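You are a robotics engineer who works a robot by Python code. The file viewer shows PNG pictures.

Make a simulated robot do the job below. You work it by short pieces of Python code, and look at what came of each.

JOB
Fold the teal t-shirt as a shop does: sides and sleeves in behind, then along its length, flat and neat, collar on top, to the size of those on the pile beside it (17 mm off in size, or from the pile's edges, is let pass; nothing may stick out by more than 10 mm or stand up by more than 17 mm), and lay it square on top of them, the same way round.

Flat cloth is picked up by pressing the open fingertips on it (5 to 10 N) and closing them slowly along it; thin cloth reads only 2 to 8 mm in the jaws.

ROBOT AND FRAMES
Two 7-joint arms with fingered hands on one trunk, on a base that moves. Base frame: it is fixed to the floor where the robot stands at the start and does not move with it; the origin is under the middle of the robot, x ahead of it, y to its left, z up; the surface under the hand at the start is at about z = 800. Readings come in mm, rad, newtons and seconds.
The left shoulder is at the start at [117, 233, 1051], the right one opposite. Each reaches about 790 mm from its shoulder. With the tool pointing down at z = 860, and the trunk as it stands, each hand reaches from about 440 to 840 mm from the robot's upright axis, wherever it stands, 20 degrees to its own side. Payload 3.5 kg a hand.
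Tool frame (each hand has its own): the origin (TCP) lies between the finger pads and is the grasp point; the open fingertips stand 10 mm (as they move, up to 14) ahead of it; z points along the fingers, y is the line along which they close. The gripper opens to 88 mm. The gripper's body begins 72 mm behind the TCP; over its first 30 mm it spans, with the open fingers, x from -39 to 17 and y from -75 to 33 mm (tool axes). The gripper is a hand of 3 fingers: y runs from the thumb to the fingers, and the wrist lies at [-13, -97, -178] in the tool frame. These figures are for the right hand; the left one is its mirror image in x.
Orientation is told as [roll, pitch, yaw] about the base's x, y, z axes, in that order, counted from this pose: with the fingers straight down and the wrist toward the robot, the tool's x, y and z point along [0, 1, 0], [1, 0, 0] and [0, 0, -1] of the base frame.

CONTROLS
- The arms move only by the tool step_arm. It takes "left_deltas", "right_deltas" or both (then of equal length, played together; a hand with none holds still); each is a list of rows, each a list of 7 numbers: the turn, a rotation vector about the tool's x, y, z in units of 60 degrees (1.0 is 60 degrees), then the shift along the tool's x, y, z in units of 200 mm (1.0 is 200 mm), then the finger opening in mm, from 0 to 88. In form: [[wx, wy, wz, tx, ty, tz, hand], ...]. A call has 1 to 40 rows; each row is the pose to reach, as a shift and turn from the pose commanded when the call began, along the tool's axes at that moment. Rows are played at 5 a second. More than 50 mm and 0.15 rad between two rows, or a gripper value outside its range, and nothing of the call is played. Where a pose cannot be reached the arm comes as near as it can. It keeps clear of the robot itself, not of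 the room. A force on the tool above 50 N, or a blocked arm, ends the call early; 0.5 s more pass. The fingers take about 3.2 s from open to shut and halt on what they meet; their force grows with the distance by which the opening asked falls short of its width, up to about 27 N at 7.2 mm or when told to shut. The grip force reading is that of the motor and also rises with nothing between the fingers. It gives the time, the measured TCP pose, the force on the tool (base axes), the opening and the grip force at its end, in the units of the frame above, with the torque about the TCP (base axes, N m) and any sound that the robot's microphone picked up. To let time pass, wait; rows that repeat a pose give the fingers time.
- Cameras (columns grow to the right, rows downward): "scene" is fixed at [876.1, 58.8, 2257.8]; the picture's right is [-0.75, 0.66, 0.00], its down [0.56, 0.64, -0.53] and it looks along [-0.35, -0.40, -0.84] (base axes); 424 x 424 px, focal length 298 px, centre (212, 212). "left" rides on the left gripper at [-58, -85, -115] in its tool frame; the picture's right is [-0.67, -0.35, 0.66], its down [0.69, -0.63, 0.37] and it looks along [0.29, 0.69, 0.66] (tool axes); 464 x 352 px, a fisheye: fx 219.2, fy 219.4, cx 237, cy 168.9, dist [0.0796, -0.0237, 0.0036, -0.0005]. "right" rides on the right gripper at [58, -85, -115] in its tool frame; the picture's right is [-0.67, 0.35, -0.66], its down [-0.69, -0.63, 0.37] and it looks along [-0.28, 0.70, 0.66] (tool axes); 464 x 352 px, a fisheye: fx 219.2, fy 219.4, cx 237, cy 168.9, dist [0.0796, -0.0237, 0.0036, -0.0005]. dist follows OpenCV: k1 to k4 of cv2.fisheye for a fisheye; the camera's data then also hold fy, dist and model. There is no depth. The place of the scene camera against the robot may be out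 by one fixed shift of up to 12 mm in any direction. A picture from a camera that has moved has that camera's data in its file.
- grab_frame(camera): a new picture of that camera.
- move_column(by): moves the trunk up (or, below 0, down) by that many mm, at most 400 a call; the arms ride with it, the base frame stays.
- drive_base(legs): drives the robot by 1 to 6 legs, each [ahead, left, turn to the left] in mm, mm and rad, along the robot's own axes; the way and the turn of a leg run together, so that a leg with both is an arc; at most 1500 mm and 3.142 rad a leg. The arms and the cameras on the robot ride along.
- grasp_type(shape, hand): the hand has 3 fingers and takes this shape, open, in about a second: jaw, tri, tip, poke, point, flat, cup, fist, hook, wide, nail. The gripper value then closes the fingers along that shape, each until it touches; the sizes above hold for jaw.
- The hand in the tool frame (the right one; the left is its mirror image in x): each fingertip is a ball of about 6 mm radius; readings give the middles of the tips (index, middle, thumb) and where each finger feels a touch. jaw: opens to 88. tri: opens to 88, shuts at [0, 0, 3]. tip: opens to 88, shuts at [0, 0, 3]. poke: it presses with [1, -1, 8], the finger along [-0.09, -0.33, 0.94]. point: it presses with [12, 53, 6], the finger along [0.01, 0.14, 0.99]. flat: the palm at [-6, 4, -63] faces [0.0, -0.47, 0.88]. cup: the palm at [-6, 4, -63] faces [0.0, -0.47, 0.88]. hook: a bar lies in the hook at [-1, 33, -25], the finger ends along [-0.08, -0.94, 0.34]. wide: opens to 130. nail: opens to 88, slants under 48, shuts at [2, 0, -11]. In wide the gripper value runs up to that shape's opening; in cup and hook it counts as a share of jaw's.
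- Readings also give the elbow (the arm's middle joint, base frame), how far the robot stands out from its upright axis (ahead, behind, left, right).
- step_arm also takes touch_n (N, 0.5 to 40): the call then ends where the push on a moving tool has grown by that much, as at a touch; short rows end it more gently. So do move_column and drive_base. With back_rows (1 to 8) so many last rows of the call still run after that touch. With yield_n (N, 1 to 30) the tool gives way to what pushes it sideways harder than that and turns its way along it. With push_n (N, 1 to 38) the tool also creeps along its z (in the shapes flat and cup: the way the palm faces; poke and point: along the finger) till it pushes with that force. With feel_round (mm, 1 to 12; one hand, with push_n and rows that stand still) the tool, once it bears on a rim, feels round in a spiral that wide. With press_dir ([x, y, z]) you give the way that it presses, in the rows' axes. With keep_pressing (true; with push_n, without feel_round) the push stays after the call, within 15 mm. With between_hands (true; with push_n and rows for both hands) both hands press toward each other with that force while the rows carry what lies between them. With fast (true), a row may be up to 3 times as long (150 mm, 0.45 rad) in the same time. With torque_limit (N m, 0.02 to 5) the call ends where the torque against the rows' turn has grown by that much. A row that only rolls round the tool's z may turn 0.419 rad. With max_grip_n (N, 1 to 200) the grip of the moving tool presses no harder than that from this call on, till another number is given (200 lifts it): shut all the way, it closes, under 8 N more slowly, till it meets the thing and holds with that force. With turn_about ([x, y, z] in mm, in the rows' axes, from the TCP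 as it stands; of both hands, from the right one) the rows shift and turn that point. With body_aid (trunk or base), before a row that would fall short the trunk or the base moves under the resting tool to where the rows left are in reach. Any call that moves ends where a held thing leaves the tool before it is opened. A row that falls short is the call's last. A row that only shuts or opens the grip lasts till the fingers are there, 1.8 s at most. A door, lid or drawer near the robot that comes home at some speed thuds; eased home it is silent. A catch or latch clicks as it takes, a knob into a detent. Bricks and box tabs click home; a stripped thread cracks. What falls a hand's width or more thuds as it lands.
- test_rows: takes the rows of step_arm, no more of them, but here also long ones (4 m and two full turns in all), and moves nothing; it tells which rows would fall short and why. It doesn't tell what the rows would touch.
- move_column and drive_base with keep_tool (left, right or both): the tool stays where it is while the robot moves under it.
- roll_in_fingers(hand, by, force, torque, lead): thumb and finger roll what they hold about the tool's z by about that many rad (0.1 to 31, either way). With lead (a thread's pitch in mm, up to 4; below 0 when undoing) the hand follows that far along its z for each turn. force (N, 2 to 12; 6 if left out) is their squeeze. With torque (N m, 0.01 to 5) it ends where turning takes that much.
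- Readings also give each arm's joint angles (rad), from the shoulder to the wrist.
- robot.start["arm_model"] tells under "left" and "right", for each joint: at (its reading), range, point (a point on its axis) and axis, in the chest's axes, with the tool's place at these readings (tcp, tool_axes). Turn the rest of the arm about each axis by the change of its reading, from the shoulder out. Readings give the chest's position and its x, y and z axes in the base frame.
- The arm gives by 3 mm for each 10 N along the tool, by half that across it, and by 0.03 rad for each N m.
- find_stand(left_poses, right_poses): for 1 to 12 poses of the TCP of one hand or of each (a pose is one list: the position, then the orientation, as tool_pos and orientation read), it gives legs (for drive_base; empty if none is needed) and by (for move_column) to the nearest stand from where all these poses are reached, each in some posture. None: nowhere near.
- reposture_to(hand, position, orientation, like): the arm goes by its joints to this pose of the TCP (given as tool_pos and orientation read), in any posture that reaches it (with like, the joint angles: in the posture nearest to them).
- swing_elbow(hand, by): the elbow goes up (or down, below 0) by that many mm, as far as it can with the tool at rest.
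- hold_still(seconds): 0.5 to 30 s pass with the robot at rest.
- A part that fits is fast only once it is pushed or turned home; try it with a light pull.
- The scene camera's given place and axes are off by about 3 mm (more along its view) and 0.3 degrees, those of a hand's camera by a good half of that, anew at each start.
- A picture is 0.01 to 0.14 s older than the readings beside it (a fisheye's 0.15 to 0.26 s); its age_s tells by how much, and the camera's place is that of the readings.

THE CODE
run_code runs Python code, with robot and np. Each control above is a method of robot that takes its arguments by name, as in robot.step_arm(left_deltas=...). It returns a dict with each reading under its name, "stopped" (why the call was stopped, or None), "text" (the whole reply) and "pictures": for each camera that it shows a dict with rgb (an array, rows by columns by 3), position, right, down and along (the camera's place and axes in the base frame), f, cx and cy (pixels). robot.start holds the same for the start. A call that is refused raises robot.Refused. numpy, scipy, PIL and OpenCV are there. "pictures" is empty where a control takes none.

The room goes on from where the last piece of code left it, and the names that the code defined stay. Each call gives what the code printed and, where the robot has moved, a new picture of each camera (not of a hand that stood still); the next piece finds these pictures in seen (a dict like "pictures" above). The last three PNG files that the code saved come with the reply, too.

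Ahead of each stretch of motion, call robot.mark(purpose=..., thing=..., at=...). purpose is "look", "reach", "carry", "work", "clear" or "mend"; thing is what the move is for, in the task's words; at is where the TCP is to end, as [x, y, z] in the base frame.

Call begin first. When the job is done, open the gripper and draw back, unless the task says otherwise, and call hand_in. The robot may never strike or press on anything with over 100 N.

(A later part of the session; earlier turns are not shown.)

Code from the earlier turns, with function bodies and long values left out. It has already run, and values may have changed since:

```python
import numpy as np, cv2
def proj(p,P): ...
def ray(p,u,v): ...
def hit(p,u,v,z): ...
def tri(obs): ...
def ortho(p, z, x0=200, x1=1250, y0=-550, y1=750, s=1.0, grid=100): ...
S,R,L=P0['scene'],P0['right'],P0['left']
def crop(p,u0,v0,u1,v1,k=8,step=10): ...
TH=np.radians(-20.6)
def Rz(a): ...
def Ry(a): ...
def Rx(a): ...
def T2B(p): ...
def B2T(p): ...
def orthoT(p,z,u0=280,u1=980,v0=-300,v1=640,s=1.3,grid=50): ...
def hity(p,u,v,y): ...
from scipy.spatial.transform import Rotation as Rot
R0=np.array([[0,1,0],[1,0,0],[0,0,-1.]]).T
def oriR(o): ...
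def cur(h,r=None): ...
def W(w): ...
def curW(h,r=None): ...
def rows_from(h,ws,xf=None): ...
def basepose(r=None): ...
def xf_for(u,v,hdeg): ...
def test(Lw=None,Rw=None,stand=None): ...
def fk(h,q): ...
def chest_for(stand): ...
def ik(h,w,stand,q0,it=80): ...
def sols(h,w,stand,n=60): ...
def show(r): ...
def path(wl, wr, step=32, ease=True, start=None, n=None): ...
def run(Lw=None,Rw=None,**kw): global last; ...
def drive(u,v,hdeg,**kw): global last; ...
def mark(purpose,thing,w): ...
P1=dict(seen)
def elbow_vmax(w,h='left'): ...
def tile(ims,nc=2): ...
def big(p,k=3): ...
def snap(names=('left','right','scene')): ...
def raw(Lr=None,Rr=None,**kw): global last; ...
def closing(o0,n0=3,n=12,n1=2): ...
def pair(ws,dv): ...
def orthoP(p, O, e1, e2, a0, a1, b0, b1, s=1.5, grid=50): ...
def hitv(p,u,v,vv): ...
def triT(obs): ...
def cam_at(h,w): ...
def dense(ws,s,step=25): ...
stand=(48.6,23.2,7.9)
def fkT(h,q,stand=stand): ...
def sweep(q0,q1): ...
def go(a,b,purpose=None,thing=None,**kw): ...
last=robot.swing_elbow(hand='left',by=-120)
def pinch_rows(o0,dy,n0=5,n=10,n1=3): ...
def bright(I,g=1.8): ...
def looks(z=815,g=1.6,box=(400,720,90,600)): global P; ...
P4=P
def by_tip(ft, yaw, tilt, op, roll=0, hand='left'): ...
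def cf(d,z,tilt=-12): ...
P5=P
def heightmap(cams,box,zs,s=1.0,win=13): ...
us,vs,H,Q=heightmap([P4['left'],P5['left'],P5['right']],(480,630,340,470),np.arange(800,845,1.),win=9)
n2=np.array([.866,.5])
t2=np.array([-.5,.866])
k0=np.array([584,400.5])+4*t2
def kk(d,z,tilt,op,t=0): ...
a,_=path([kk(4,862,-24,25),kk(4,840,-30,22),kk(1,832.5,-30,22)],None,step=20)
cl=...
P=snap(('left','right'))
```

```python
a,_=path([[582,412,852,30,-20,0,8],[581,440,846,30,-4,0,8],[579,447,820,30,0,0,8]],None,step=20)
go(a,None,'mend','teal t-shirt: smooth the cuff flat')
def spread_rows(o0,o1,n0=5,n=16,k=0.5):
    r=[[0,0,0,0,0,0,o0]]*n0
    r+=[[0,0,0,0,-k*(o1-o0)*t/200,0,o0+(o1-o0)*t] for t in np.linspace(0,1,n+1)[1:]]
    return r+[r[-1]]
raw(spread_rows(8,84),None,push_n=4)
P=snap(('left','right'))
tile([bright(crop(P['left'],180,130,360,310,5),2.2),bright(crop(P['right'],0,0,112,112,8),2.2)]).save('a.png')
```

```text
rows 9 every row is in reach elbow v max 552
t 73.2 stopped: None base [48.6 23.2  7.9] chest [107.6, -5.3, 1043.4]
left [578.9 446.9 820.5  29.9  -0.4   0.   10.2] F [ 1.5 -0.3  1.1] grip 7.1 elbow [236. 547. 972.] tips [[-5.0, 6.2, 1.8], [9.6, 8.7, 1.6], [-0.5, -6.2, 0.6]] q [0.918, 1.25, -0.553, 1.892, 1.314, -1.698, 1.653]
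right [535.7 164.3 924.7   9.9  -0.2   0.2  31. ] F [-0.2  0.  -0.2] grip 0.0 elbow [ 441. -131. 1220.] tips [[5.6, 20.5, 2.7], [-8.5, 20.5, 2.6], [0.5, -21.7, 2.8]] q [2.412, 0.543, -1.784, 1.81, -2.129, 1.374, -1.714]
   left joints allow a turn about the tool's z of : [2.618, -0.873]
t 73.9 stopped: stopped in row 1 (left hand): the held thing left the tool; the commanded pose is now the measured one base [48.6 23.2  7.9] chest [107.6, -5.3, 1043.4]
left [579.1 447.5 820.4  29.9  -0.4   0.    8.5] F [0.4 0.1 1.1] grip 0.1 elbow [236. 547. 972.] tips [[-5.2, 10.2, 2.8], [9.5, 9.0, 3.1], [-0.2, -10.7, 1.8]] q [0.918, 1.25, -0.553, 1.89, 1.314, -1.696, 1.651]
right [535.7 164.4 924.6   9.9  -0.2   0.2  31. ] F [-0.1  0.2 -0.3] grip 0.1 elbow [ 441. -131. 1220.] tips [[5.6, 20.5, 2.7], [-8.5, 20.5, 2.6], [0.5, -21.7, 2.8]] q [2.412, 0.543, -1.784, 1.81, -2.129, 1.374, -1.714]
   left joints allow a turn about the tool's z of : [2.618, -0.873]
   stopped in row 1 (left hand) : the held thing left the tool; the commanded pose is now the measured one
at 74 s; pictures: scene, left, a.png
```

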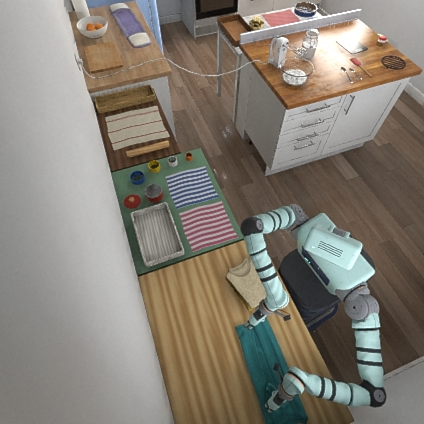

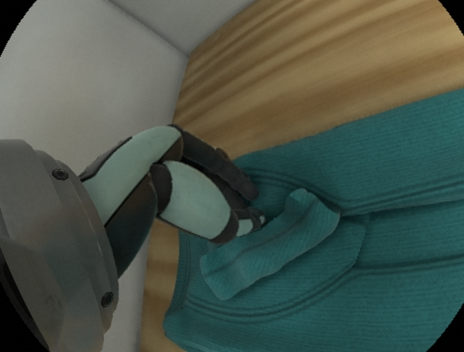

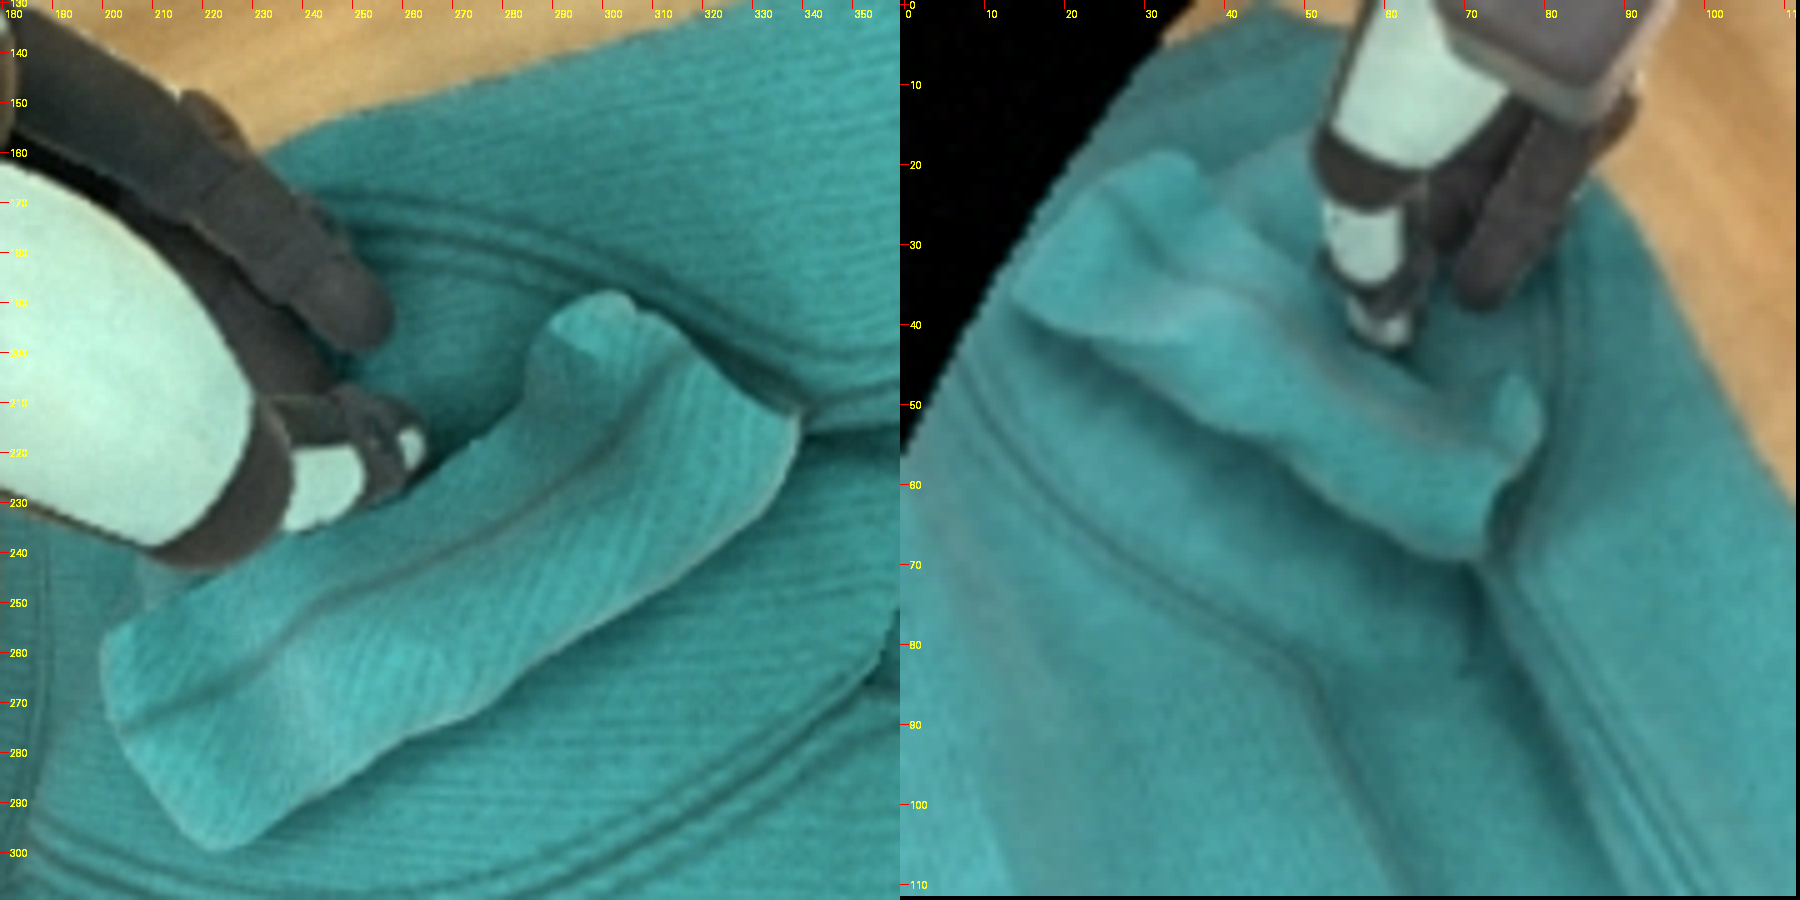

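```python
raw(spread_rows(9,84,n0=6),None,push_n=4)
P=snap(('left','right'))
tile([bright(crop(P['left'],180,130,360,310,5),2.2),bright(crop(P['right'],0,0,112,112,8),2.2)]).save('a.png')
```

```text
t 79.0 stopped: None base [48.6 23.2  7.9] chest [106.7, -5.6, 1043.5]
left [546.7 428.3 813.9  29.9  -0.    0.   81.2] F [ 2.4 -0.2  4.1] grip 0.1 elbow [218. 554. 975.] tips [[-4.6, 47.4, 3.5], [8.6, 52.3, 2.9], [-0.3, -48.7, 1.9]] q [0.85, 1.299, -0.553, 2.046, 1.306, -1.73, 1.777]
right [535.4 164.  924.8   9.9  -0.2   0.3  31. ] F [0. 0. 0.] grip 0.1 elbow [ 441. -131. 1220.] tips [[5.6, 20.5, 2.7], [-8.5, 20.5, 2.6], [0.5, -21.7, 2.8]] q [2.412, 0.541, -1.785, 1.808, -2.129, 1.374, -1.714]
   left joints allow a turn about the tool's z of : [2.618, -0.698]
at 79 s; pictures: scene, left, a.png
```

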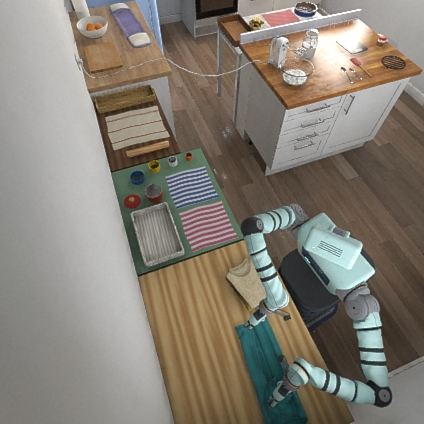

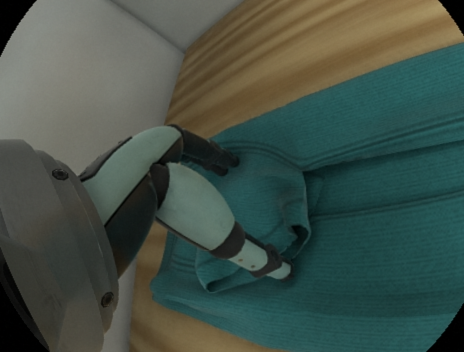

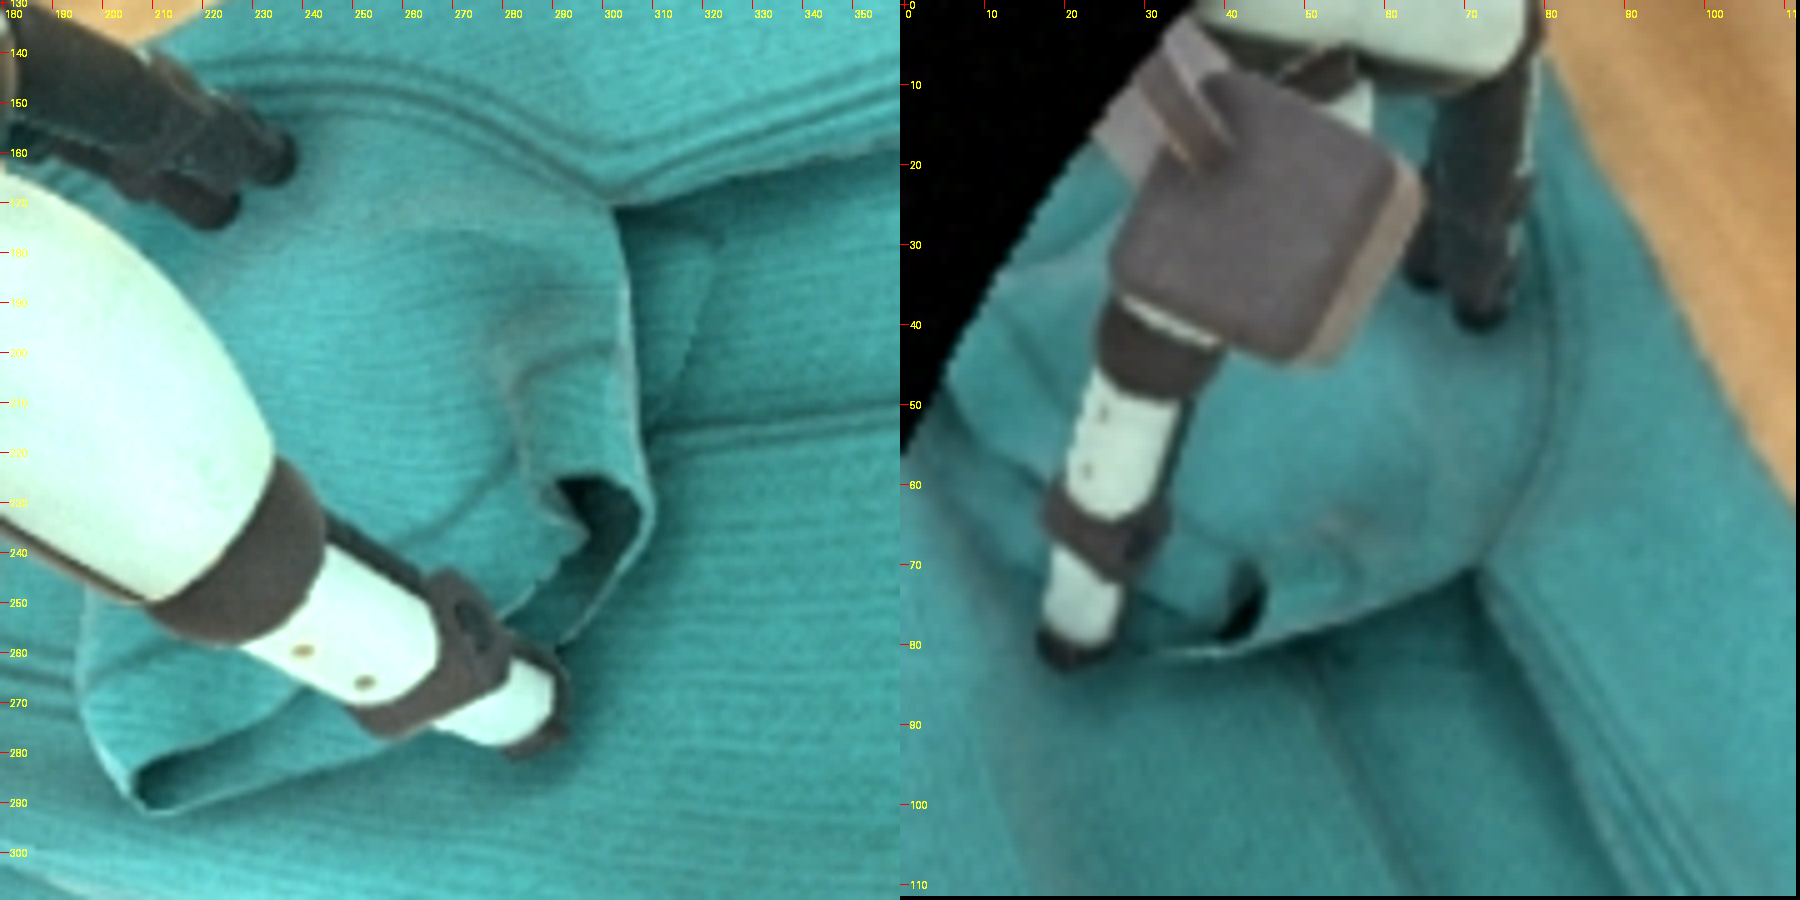

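```python
a,_=path([[546,428,850,30,0,0,81],[530,400,960,36,0,0,50]],None,step=32)
go(a,None,'clear','teal t-shirt')
looks(z=815);P6=P
tile([bright(orthoT(P[k],815,420,680,100,600,1.8,25)) for k in('left','right')]).save('c.png')
```

```text
rows 8 every row is in reach elbow v max 558
t 81.1 stopped: None base [48.6 23.2  7.9] chest [107.5, -5.4, 1043.4]
left [530.8 401.1 958.5  36.   -0.4   0.   48.5] F [ 0.4  1.  -1.5] grip 7.3 elbow [ 247.  549. 1063.] tips [[-5.5, 30.0, 2.7], [9.1, 29.9, 3.1], [-0.4, -30.0, 2.7]] q [1.309, 1.424, -0.635, 2.108, 1.878, -2.169, 2.135]
right [535.6 164.4 924.6   9.9  -0.2   0.2  31. ] F [-0.1  0.2  0. ] grip 0.0 elbow [ 441. -131. 1220.] tips [[5.6, 20.5, 2.7], [-8.5, 20.5, 2.6], [0.5, -21.7, 2.8]] q [2.412, 0.543, -1.784, 1.808, -2.129, 1.374, -1.714]
   left joints allow a turn about the tool's z of : [2.094, -0.524]
at 81 s; pictures: scene, left, a.png, b.png, c.png
```

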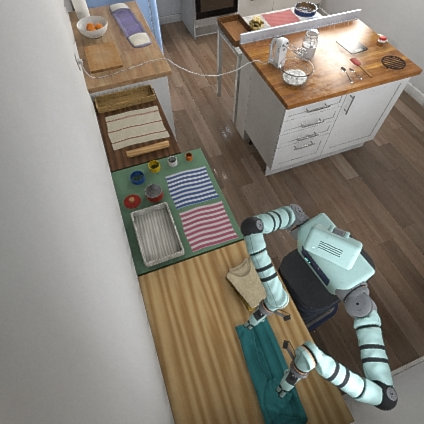

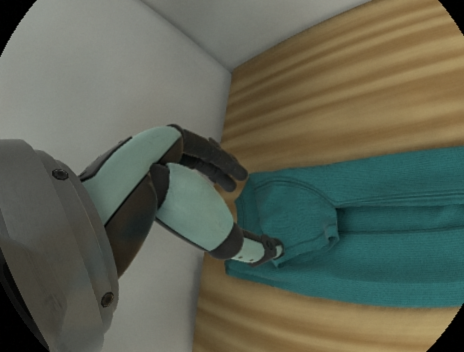

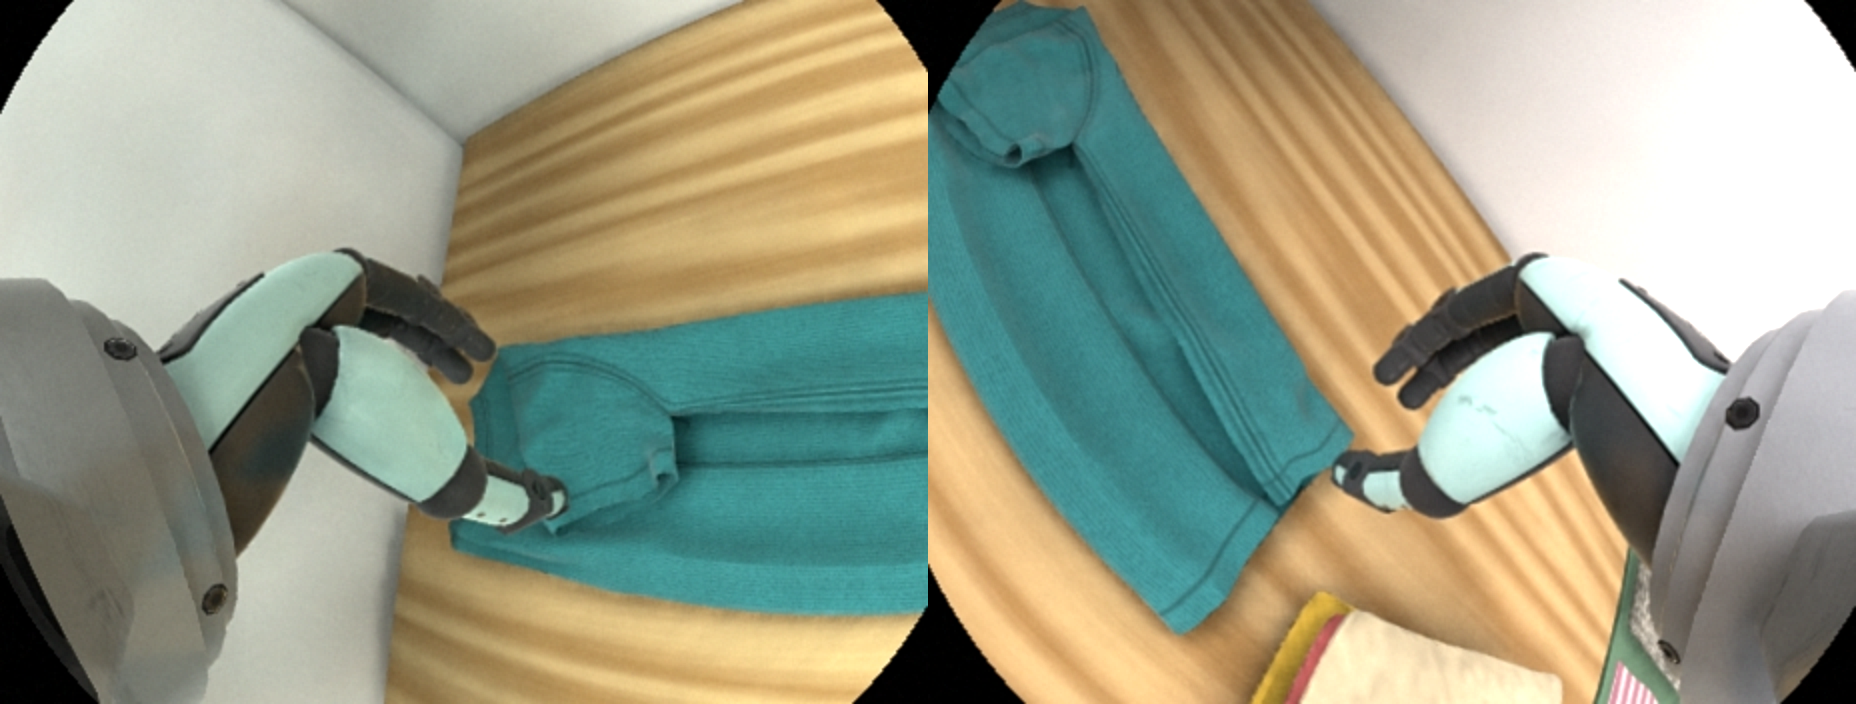

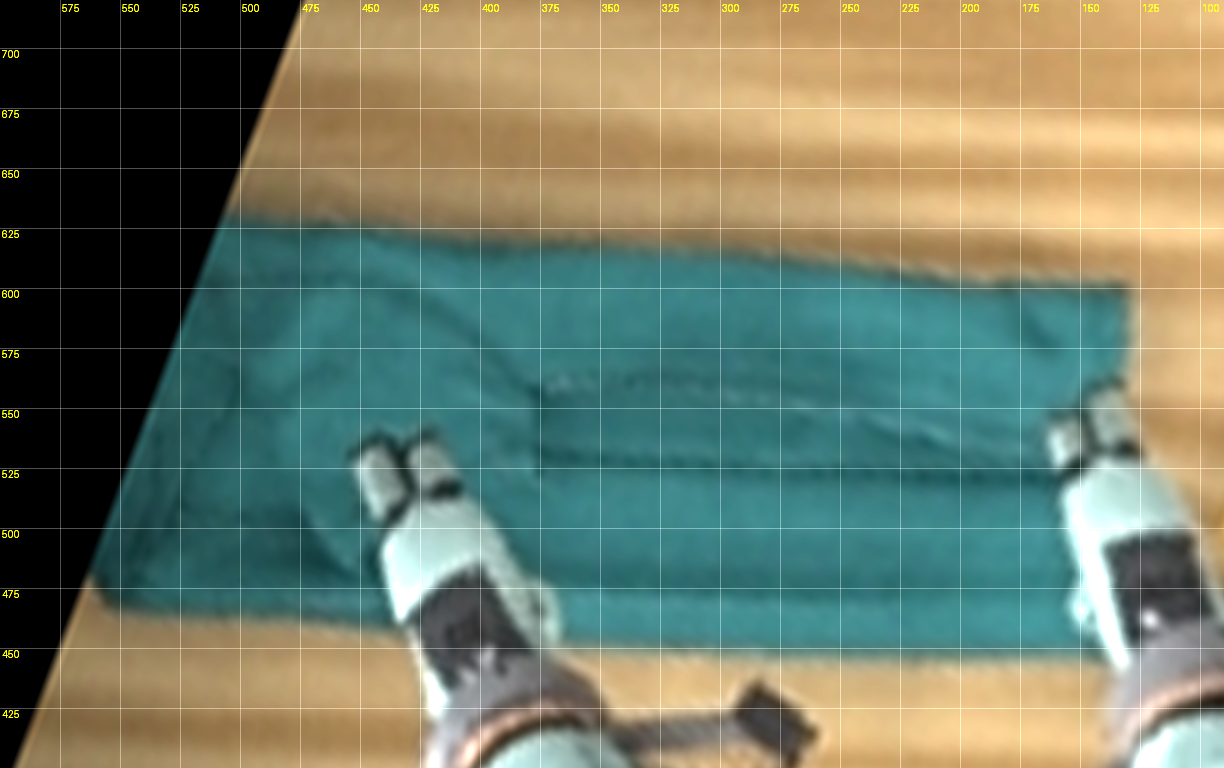

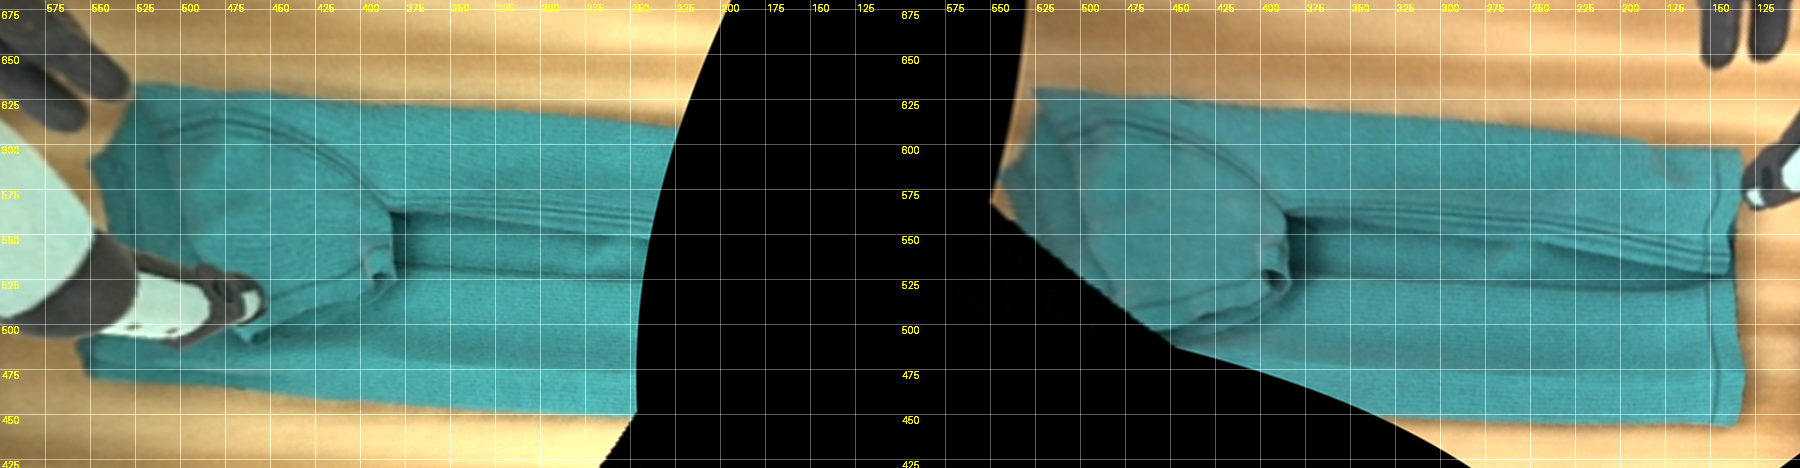

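```python
def pose6(w):
    p,Rm=W(w);return [*map(float,p),*map(float,Rot.from_matrix(Rm@R0.T).as_euler('xyz'))]
def stand_of(res):
    b,a=basepose()
    if res.get('legs') is None: return res['text']
    for l in res['legs']:
        b=b+Rz(a+l[2]/2)@np.array([l[0],l[1],0])*np.sinc(l[2]/2/np.pi);a+=l[2]
    return B2T(b)[:2].round(),round(np.degrees(a-TH)),res['by']
# roll sign check: where does the wrist go?
for h,w in (('left',[467,145,812,74,0,8,32]),('right',[577,145,812,98,0,-8,32])):
    p,Rm=W(w);s=1 if h=='right' else -1
    print(h,'wrist',B2T(p+Rm@[-13*s,-97,-178]),'cam',B2T(p+Rm@[58*s,-85,-115]))
pickL,pickR=[467,145,812,74,0,-8,32],[577,145,812,98,0,8,32]
plL,plR=[492,505,835,74,0,-8,0],[602,497,835,98,0,8,0]
for h,w in (('left',pickL),('right',pickR)):
    p,Rm=W(w);s=1 if h=='right' else -1
    print(h,'wrist',B2T(p+Rm@[-13*s,-97,-178]),'cam',B2T(p+Rm@[58*s,-85,-115]))
for n,l,r in (('pick',[pickL],[pickR]),('place',[plL],[plR]),('both',[pickL,plL],[pickR,plR])):
    print(n,stand_of(robot.find_stand(left_poses=[pose6(w) for w in l],right_poses=[pose6(w) for w in r])))
qL=np.array(last['left_joint angles']);qRb=np.array([1.7,0.36,-1.17,1.13,1.3,-1.6,0.5])
np.set_printoptions(precision=2)
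for s in [(50,20,8),(50,20,20),(40,-20,25),(30,-60,30),(20,-150,40),(55,60,30),(55,80,40),(60,120,50)]:
    print(s)
    for n,l,r in (('pick',pickL,pickR),('place',plL,plR)):
        a1=ik('left',l,s,qL,200);a2=ik('right',r,s,qRb,200)
        print('  ',n,'L',a1[0],round(a1[1],3),a1[2].round(),'R',a2[0],round(a2[1],3),a2[2].round())
np.set_printoptions(precision=1)
```

```text
left wrist [451.7  48.5 990.1] cam [514.2  43.  917.8]
right wrist [578.7  47.3 990.1] cam [516.1  50.6 917.8]
left wrist [404.1  62.1 986.5] cam [483.4  51.9 934. ]
right wrist [627.8  54.2 986.5] cam [547.8  55.1 934. ]
pick (array([38., 97.]), 8, -100.0)
place (array([ 92., 256.]), 8, -100.0)
both legs: None
by: None
(50, 20, 8)
   pick L [ 2.9  -0.08 -2.53  2.03  2.45 -0.71  2.98] 0.001 [ 289.   89. 1248.] R [ 1.44  0.48 -0.9   1.3   2.05 -1.5  -0.13] 0.0 [ 481. -190.  950.]
   place L [ 0.91  1.57 -0.7   2.1   1.53 -1.94  2.65] 0.001 [ 186.  570. 1044.] R [ 1.87 -0.38 -0.65  0.05  1.6  -1.06 -0.53] 0.79 [390.  32. 988.]
(50, 20, 20)
   pick L [ 2.85 -0.1  -2.36  1.82  2.41 -0.91  2.98] 0.001 [ 279.  134. 1234.] R [ 1.28  0.82 -0.85  1.6   2.05 -1.41 -0.03] 0.002 [ 518. -209.  951.]
   place L [ 1.19  1.17 -0.84  1.92  1.5  -2.14  2.61] 0.001 [179. 562. 991.] R [ 1.86 -0.23 -0.6   0.05  1.65 -1.16 -0.51] 0.533 [419.  78. 996.]
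(40, -20, 25)
   pick L [ 2.76 -0.03 -2.34  1.78  2.26 -0.96  2.98] 0.002 [ 274.  141. 1230.] R [ 1.28  0.84 -0.84  1.56  2.02 -1.39 -0.01] 0.001 [ 527. -213.  953.]
   place L [ 1.23  1.02 -0.8   1.7   1.38 -2.05  2.37] 0.001 [159. 514. 973.] R [ 1.83 -0.18 -0.67  0.05  1.7  -1.13 -0.5 ] 0.631 [417.  59. 994.]
(30, -60, 30)
   pick L [ 2.63  0.06 -2.28  1.72  2.11 -1.09  2.98] 0.002 [ 266.  162. 1217.] R [ 1.28  0.86 -0.83  1.51  2.01 -1.36 -0.  ] 0.001 [ 533. -215.  956.]
   place L [ 1.3   0.86 -0.78  1.45  1.24 -1.93  2.12] 0.0 [148. 460. 964.] R [ 1.8  -0.12 -0.73  0.05  1.74 -1.11 -0.49] 0.731 [415.  41. 991.]
(20, -150, 40)
   pick L [ 1.71  0.32 -1.33  1.57  1.64 -2.25  2.98] 0.015 [ 206.  269. 1005.] R [ 1.28  0.88 -0.81  1.39  1.97 -1.32  0.02] 0.001 [ 544. -220.  962.]
   place L [ 1.57  0.5  -0.8   0.69  1.02 -1.46  1.55] 0.002 [161. 320. 995.] R [ 1.75 -0.01 -0.83  0.05  1.82 -1.07 -0.47] 0.96 [413.  -2. 985.]
(55, 60, 30)
   pick L [ 2.81 -0.21 -2.14  1.56  2.45 -1.16  2.98] 0.002 [ 266.  186. 1206.] R [ 1.03  1.24 -0.74  1.88  2.11 -1.25 -0.08] 0.0 [ 533. -217.  980.]
   place L [ 1.4   0.85 -0.99  1.8   1.52 -2.25  2.69] 0.0 [188. 575. 979.] R [ 1.84 -0.   -0.5   0.05  1.7  -1.33 -0.49] 0.15 [ 465.  145. 1009.]
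(55, 80, 40)
   pick L [ 2.72 -0.33 -1.94  1.31  2.39 -1.39  2.98] 0.002 [ 252.  223. 1169.] R [ 0.71  1.67 -0.63  2.04  2.28 -0.93 -0.34] 0.0 [ 532. -207. 1058.]
   place L [ 1.51  0.54 -1.04  1.6   1.44 -2.22  2.6 ] 0.0 [179. 559. 972.] R [ 1.56  0.48 -0.81  0.8   1.92 -1.39 -0.09] 0.0 [534. 145. 988.]
(60, 120, 50)
   pick L [ 2.64 -0.38 -1.68  1.03  2.28 -1.68  2.98] 0.418 [ 235.  290. 1148.] R [ 1.04  2.17 -1.39  2.18  2.84 -0.64 -1.1 ] 0.0 [ 508. -133. 1168.]
   place L [ 1.6   0.23 -1.08  1.41  1.37 -2.19  2.55] 0.0 [175. 550. 973.] R [ 1.29  0.96 -0.78  1.37  1.95 -1.32  0.13] 0.002 [596. 126. 976.]
at 81 s; pictures: scene
```

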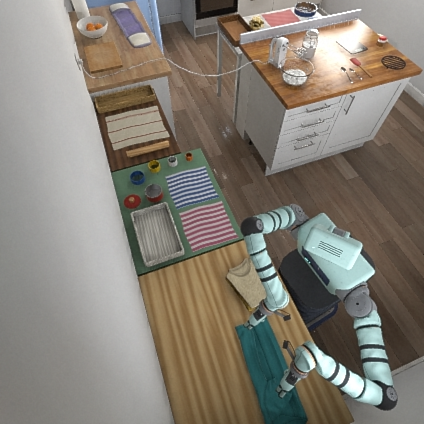

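```python
def hemplan(yl=-94,yr=86,tl=-10,tr=8):
    Lw=[[580,330,980,-10,0,0,34],[590,220,940,-60,0,0,34],[577,148,870,yl,0,0,32],[577,148,810,yl,0,0,32],[580,200,885,yl,0,0,0],[590,330,930,yl,-3,0,0],[598,440,900,yl,tl,0,0],[602,500,835,yl,tl,0,0],[604,535,832,yl,tl,0,0]]
    Rw=[[500,100,950,30,0,0,34],[470,110,930,60,0,0,34],[467,145,870,yr,0,0,32],[467,145,810,yr,0,0,32],[470,205,885,yr,0,0,0],[480,335,930,yr,3,0,0],[488,445,900,yr,tr,0,0],[492,507,835,yr,tr,0,0],[494,540,832,yr,tr,0,0]]
    return Lw,Rw
for s in [(60,110,15),(60,130,15),(60,130,20),(50,140,15),(60,160,12),(65,100,20)]:
    for yr in (86,72):
        t=test(*hemplan(yr=yr),s)
        print(s,yr,' | '.join(l.split(';')[0]+';'+l.split(';')[1] if ';' in l else l for l in t.split('\n')))
```

```text
(60, 110, 15) 86 right hand would fall short: row 8, 9 (row 8: joint 7 at its end (1 is at the shoulder); short by 52.0 mm and 0.0 rad
(60, 110, 15) 72 every row is in reach
(60, 130, 15) 86 right hand would fall short: row 2, 8, 9 (row 2: joint 4, 5, 7 at its end (1 is at the shoulder); short by 29.0 mm and 0.401 rad
(60, 130, 15) 72 right hand would fall short: row 2, 3 (row 2: joint 4, 5, 7 at its end (1 is at the shoulder); short by 29.0 mm and 0.401 rad
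(60, 130, 20) 86 right hand would fall short: row 1, 2, 3, 4, 8, 9 (row 1: joint 1, 4 at its end (1 is at the shoulder); short by 45.0 mm and 0.017 rad
(60, 130, 20) 72 right hand would fall short: row 1, 2, 3, 4, 5, 9 (row 1: joint 1, 4 at its end (1 is at the shoulder); short by 45.0 mm and 0.017 rad
(50, 140, 15) 86 right hand would fall short: row 3, 8, 9 (row 3: joint 7 at its end (1 is at the shoulder); short by 5.0 mm and 0.035 rad
(50, 140, 15) 72 every row is in reach
(60, 160, 12) 86 right hand would fall short: row 2, 3, 8, 9 (row 2: joint 4, 7 at its end (1 is at the shoulder); short by 28.0 mm and 0.401 rad
(60, 160, 12) 72 right hand would fall short: row 2 (row 2: joint 4, 7 at its end (1 is at the shoulder); short by 28.0 mm and 0.401 rad
(65, 100, 20) 86 right hand would fall short: row 1, 2, 3, 9 (row 1: joint 1, 4 at its end (1 is at the shoulder); short by 22.0 mm and 0.017 rad
(65, 100, 20) 72 right hand would fall short: row 1, 2, 3, 4, 8 (row 1: joint 1, 4 at its end (1 is at the shoulder); short by 22.0 mm and 0.017 rad
at 81 s; pictures: scene
```

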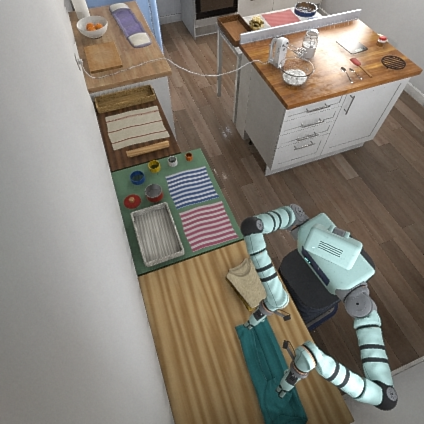

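```python
np.set_printoptions(precision=2)
NEW=(55,115,15)
def rel(w,s1,s0):
    # waypoint w as seen from stand s1, expressed for the robot standing at s0
    d=np.radians(s0[2]-s1[2]);p=Rz(d)@(np.array(w[:3])-[s1[0],s1[1],0])+[s0[0],s0[1],0]
    return [*p,w[3]+s0[2]-s1[2],*w[4:]]
wR=rel([467,140,980,88,0,0,32],NEW,stand);print(np.array(wR))
qR=np.array(last['right_joint angles'])
for q0 in ([1.0,1.2,-0.7,2.0,2.0,-1.3,0.2],[1.8,1.2,-1.2,2.0,1.5,-1.3,0.2],[2.2,1.0,-1.5,2.0,1.5,-1.,0.]):
    qt,e,el=ik('right',wR,stand,q0,200);print(qt,round(e,4),el.round())
    o=[fkT('right',qR+(qt-qR)*t) for t in np.linspace(0,1,9)]
    print(np.array([np.r_[x[0],x[2]] for x in o]).round())
    for w in ([467,145,810,88,0,0,0],[480,335,930,86,0,0,0],[492,507,835,84,5,0,0]):
        qt,e,el=ik('right',w,NEW,qt,200);print('    ',qt,round(e,4),el.round())
np.set_printoptions(precision=1)
```

```text
[460.53  -2.92 980.    80.9    0.     0.    32.  ]
[ 1.5   1.2  -0.68  2.27  2.18 -1.49  0.61] 0.0014 [ 435. -370. 1059.]
[[ 533.  165.  928.  439.  135. 1105.]
 [ 429.  209.  932.  441.  117. 1113.]
 [ 371.  247. 1010.  445.   95. 1122.]
 [ 390.  260. 1106.  451.   68. 1131.]
 [ 462.  239. 1159.  458.   37. 1140.]
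 [ 535.  193. 1146.  463.    3. 1146.]
 [ 562.  134. 1086.  465.  -32. 1151.]
 [ 531.   68. 1020.  464.  -67. 1155.]
 [ 460.   -3.  980.  458. -100. 1158.]]
     [ 1.05  1.05 -0.81  2.31  1.62 -1.31  0.46] 0.001 [ 463. -236.  943.]
     [ 1.65  0.53 -0.92  1.78  1.76 -1.53  0.75] 0.0001 [ 522.  -32. 1016.]
     [ 1.65 -0.03 -0.96  0.99  1.39 -1.17  0.36] 0.0005 [448. 112. 972.]
[ 1.82  1.36 -1.1   2.28  2.19 -1.17  0.43] 0.0003 [ 411. -383. 1129.]
[[ 533.  165.  928.  439.  135. 1105.]
 [ 445.  191.  929.  447.  111. 1115.]
 [ 393.  222.  991.  455.   84. 1125.]
 [ 402.  239. 1072.  462.   55. 1134.]
 [ 461.  226. 1125.  467.   24. 1141.]
 [ 527.  185. 1124.  469.   -8. 1147.]
 [ 558.  126. 1077.  469.  -40. 1152.]
 [ 533.   61. 1017.  465.  -71. 1155.]
 [ 460.   -3.  980.  458. -100. 1158.]]
     [ 1.45  1.22 -1.28  2.32  1.52 -0.91  0.46] 0.0 [ 483. -235. 1035.]
     [ 1.89  0.66 -1.24  1.79  1.82 -1.17  0.68] 0.0 [ 523.  -47. 1091.]
     [ 1.81  0.05 -1.26  0.99  1.61 -0.95  0.38] 0.0006 [ 461.  109. 1015.]
[ 2.16  1.41 -1.5   2.29  2.23 -0.96  0.28] 0.0002 [ 392. -380. 1176.]
[[ 533.  165.  928.  439.  135. 1105.]
 [ 456.  177.  927.  450.  107. 1117.]
 [ 407.  203.  976.  459.   78. 1127.]
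 [ 411.  222. 1046.  466.   48. 1136.]
 [ 460.  215. 1097.  470.   18. 1143.]
 [ 522.  178. 1103.  471.  -13. 1149.]
 [ 554.  119. 1066.  469.  -43. 1153.]
 [ 532.   55. 1013.  465.  -72. 1156.]
 [ 460.   -3.  980.  458. -100. 1158.]]
     [ 1.8   1.24 -1.7   2.32  1.42 -0.64  0.5 ] 0.0001 [ 488. -217. 1099.]
     [ 2.13  0.71 -1.55  1.79  1.91 -0.86  0.58] 0.0 [ 507.  -44. 1159.]
     [ 1.96  0.08 -1.52  0.99  1.83 -0.75  0.34] 0.0009 [ 460.  113. 1055.]
at 81 s; pictures: none, as the robot has not moved
```

```python
mark('reach','teal t-shirt, hem corners',[467,145,812])
p6=pose6(wR)
last=robot.reposture_to(hand='right',position=p6[:3],orientation=p6[3:],like=[1.82,1.36,-1.1,2.28,2.19,-1.17,0.43]);show(last)
wL=rel([580,165,975,-90,0,0,32],NEW,stand);print(np.array(wL))
a,_=path([[590,280,975,-25,0,0,40],wL],None,step=50)
print(len(a),test(a))
Lw,Rw=hemplan(yr=86,tr=4)
print(test([rel(w,stand,NEW) for w in a[3::4]]+Lw[2:],[rel(wR,stand,NEW)]*len(a[3::4])+Rw[2:],NEW))
```

```text
t 86.0 stopped: None base [48.6 23.2  7.9] chest [107.2, -6.5, 1043.1]
left [531.2 399.7 958.9  36.   -0.4   0.1  49.2] F [1.3 0.  0.3] grip 0.1 elbow [ 248.  549. 1061.] tips [[-4.9, 30.9, 2.6], [9.3, 30.8, 3.4], [0.2, -32.4, 2.7]] q [1.304, 1.415, -0.623, 2.107, 1.883, -2.182, 2.138]
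right [460.8  -3.2 979.7  80.9  -0.1   0.   31. ] F [0.3 0.  1.1] grip 0.0 elbow [ 414. -384. 1128.] tips [[5.6, 20.5, 2.7], [-8.5, 20.5, 2.6], [0.5, -21.7, 2.8]] q [1.817, 1.354, -1.073, 2.29, 2.189, -1.183, 0.457]
[575.8   7.9 975.  -97.1   0.    0.   32. ]
26 every row is in reach
right hand would fall short: row 13 (row 13: the arm would meet the robot's body; short by 10.0 mm and 0.0 rad; no clear posture reaches the last pose from here; it does with the base 100.0 mm ahead and 0.0 to the left; it does with the tool turned by [0.227, -0.14, 0.0] rad about the base axes; with body_aid the robot looks for a place from which the rows are in reach)
at 86 s; pictures: scene, right
```

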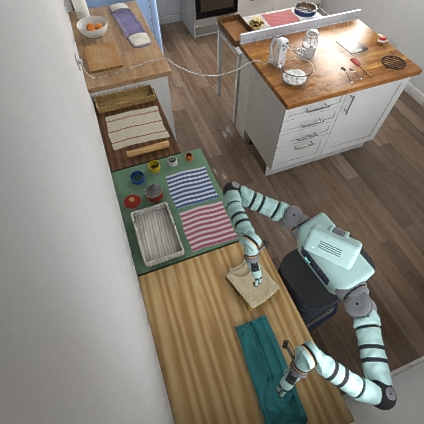

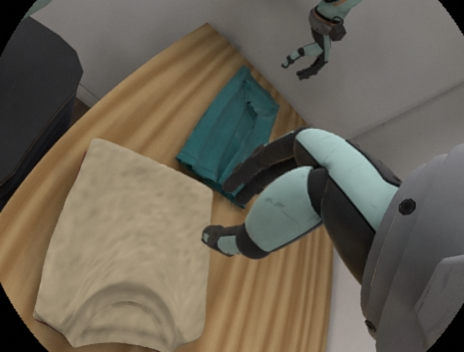

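```python
P7=snap(('right','scene'))
PA=np.radians(14.5)
def orthoPile(p,z,s=2.6,grid=25):
    # a: across the pile (far = +), b: along it (left = +)
    return orthoP(p,[0,0,z],[-np.sin(PA),np.cos(PA),0],[np.cos(PA),np.sin(PA),0],-300,10,290,560,s,grid)
tile([orthoPile(P7['right'],855),orthoPile(R,855),orthoPile(P1['scene'],855),orthoPile(P1['right'],855)]).save('a.png')
crop(P7['right'],0,50,300,352,4).save('b.png')
Lw,Rw=hemplan(yr=86,tr=4)
for s in [(55,130,17),(60,130,15),(55,140,15),(60,120,18)]:
    print(s,test([rel(w,stand,s) for w in a[3::4]]+Lw[2:],[rel(wR,stand,s)]*len(a[3::4])+Rw[2:],s)[:160])
```

```text
(55, 130, 17) every row is in reach
(60, 130, 15) every row is in reach
(55, 140, 15) every row is in reach
(60, 120, 18) every row is in reach
at 86 s; pictures: scene, a.png, b.png
```

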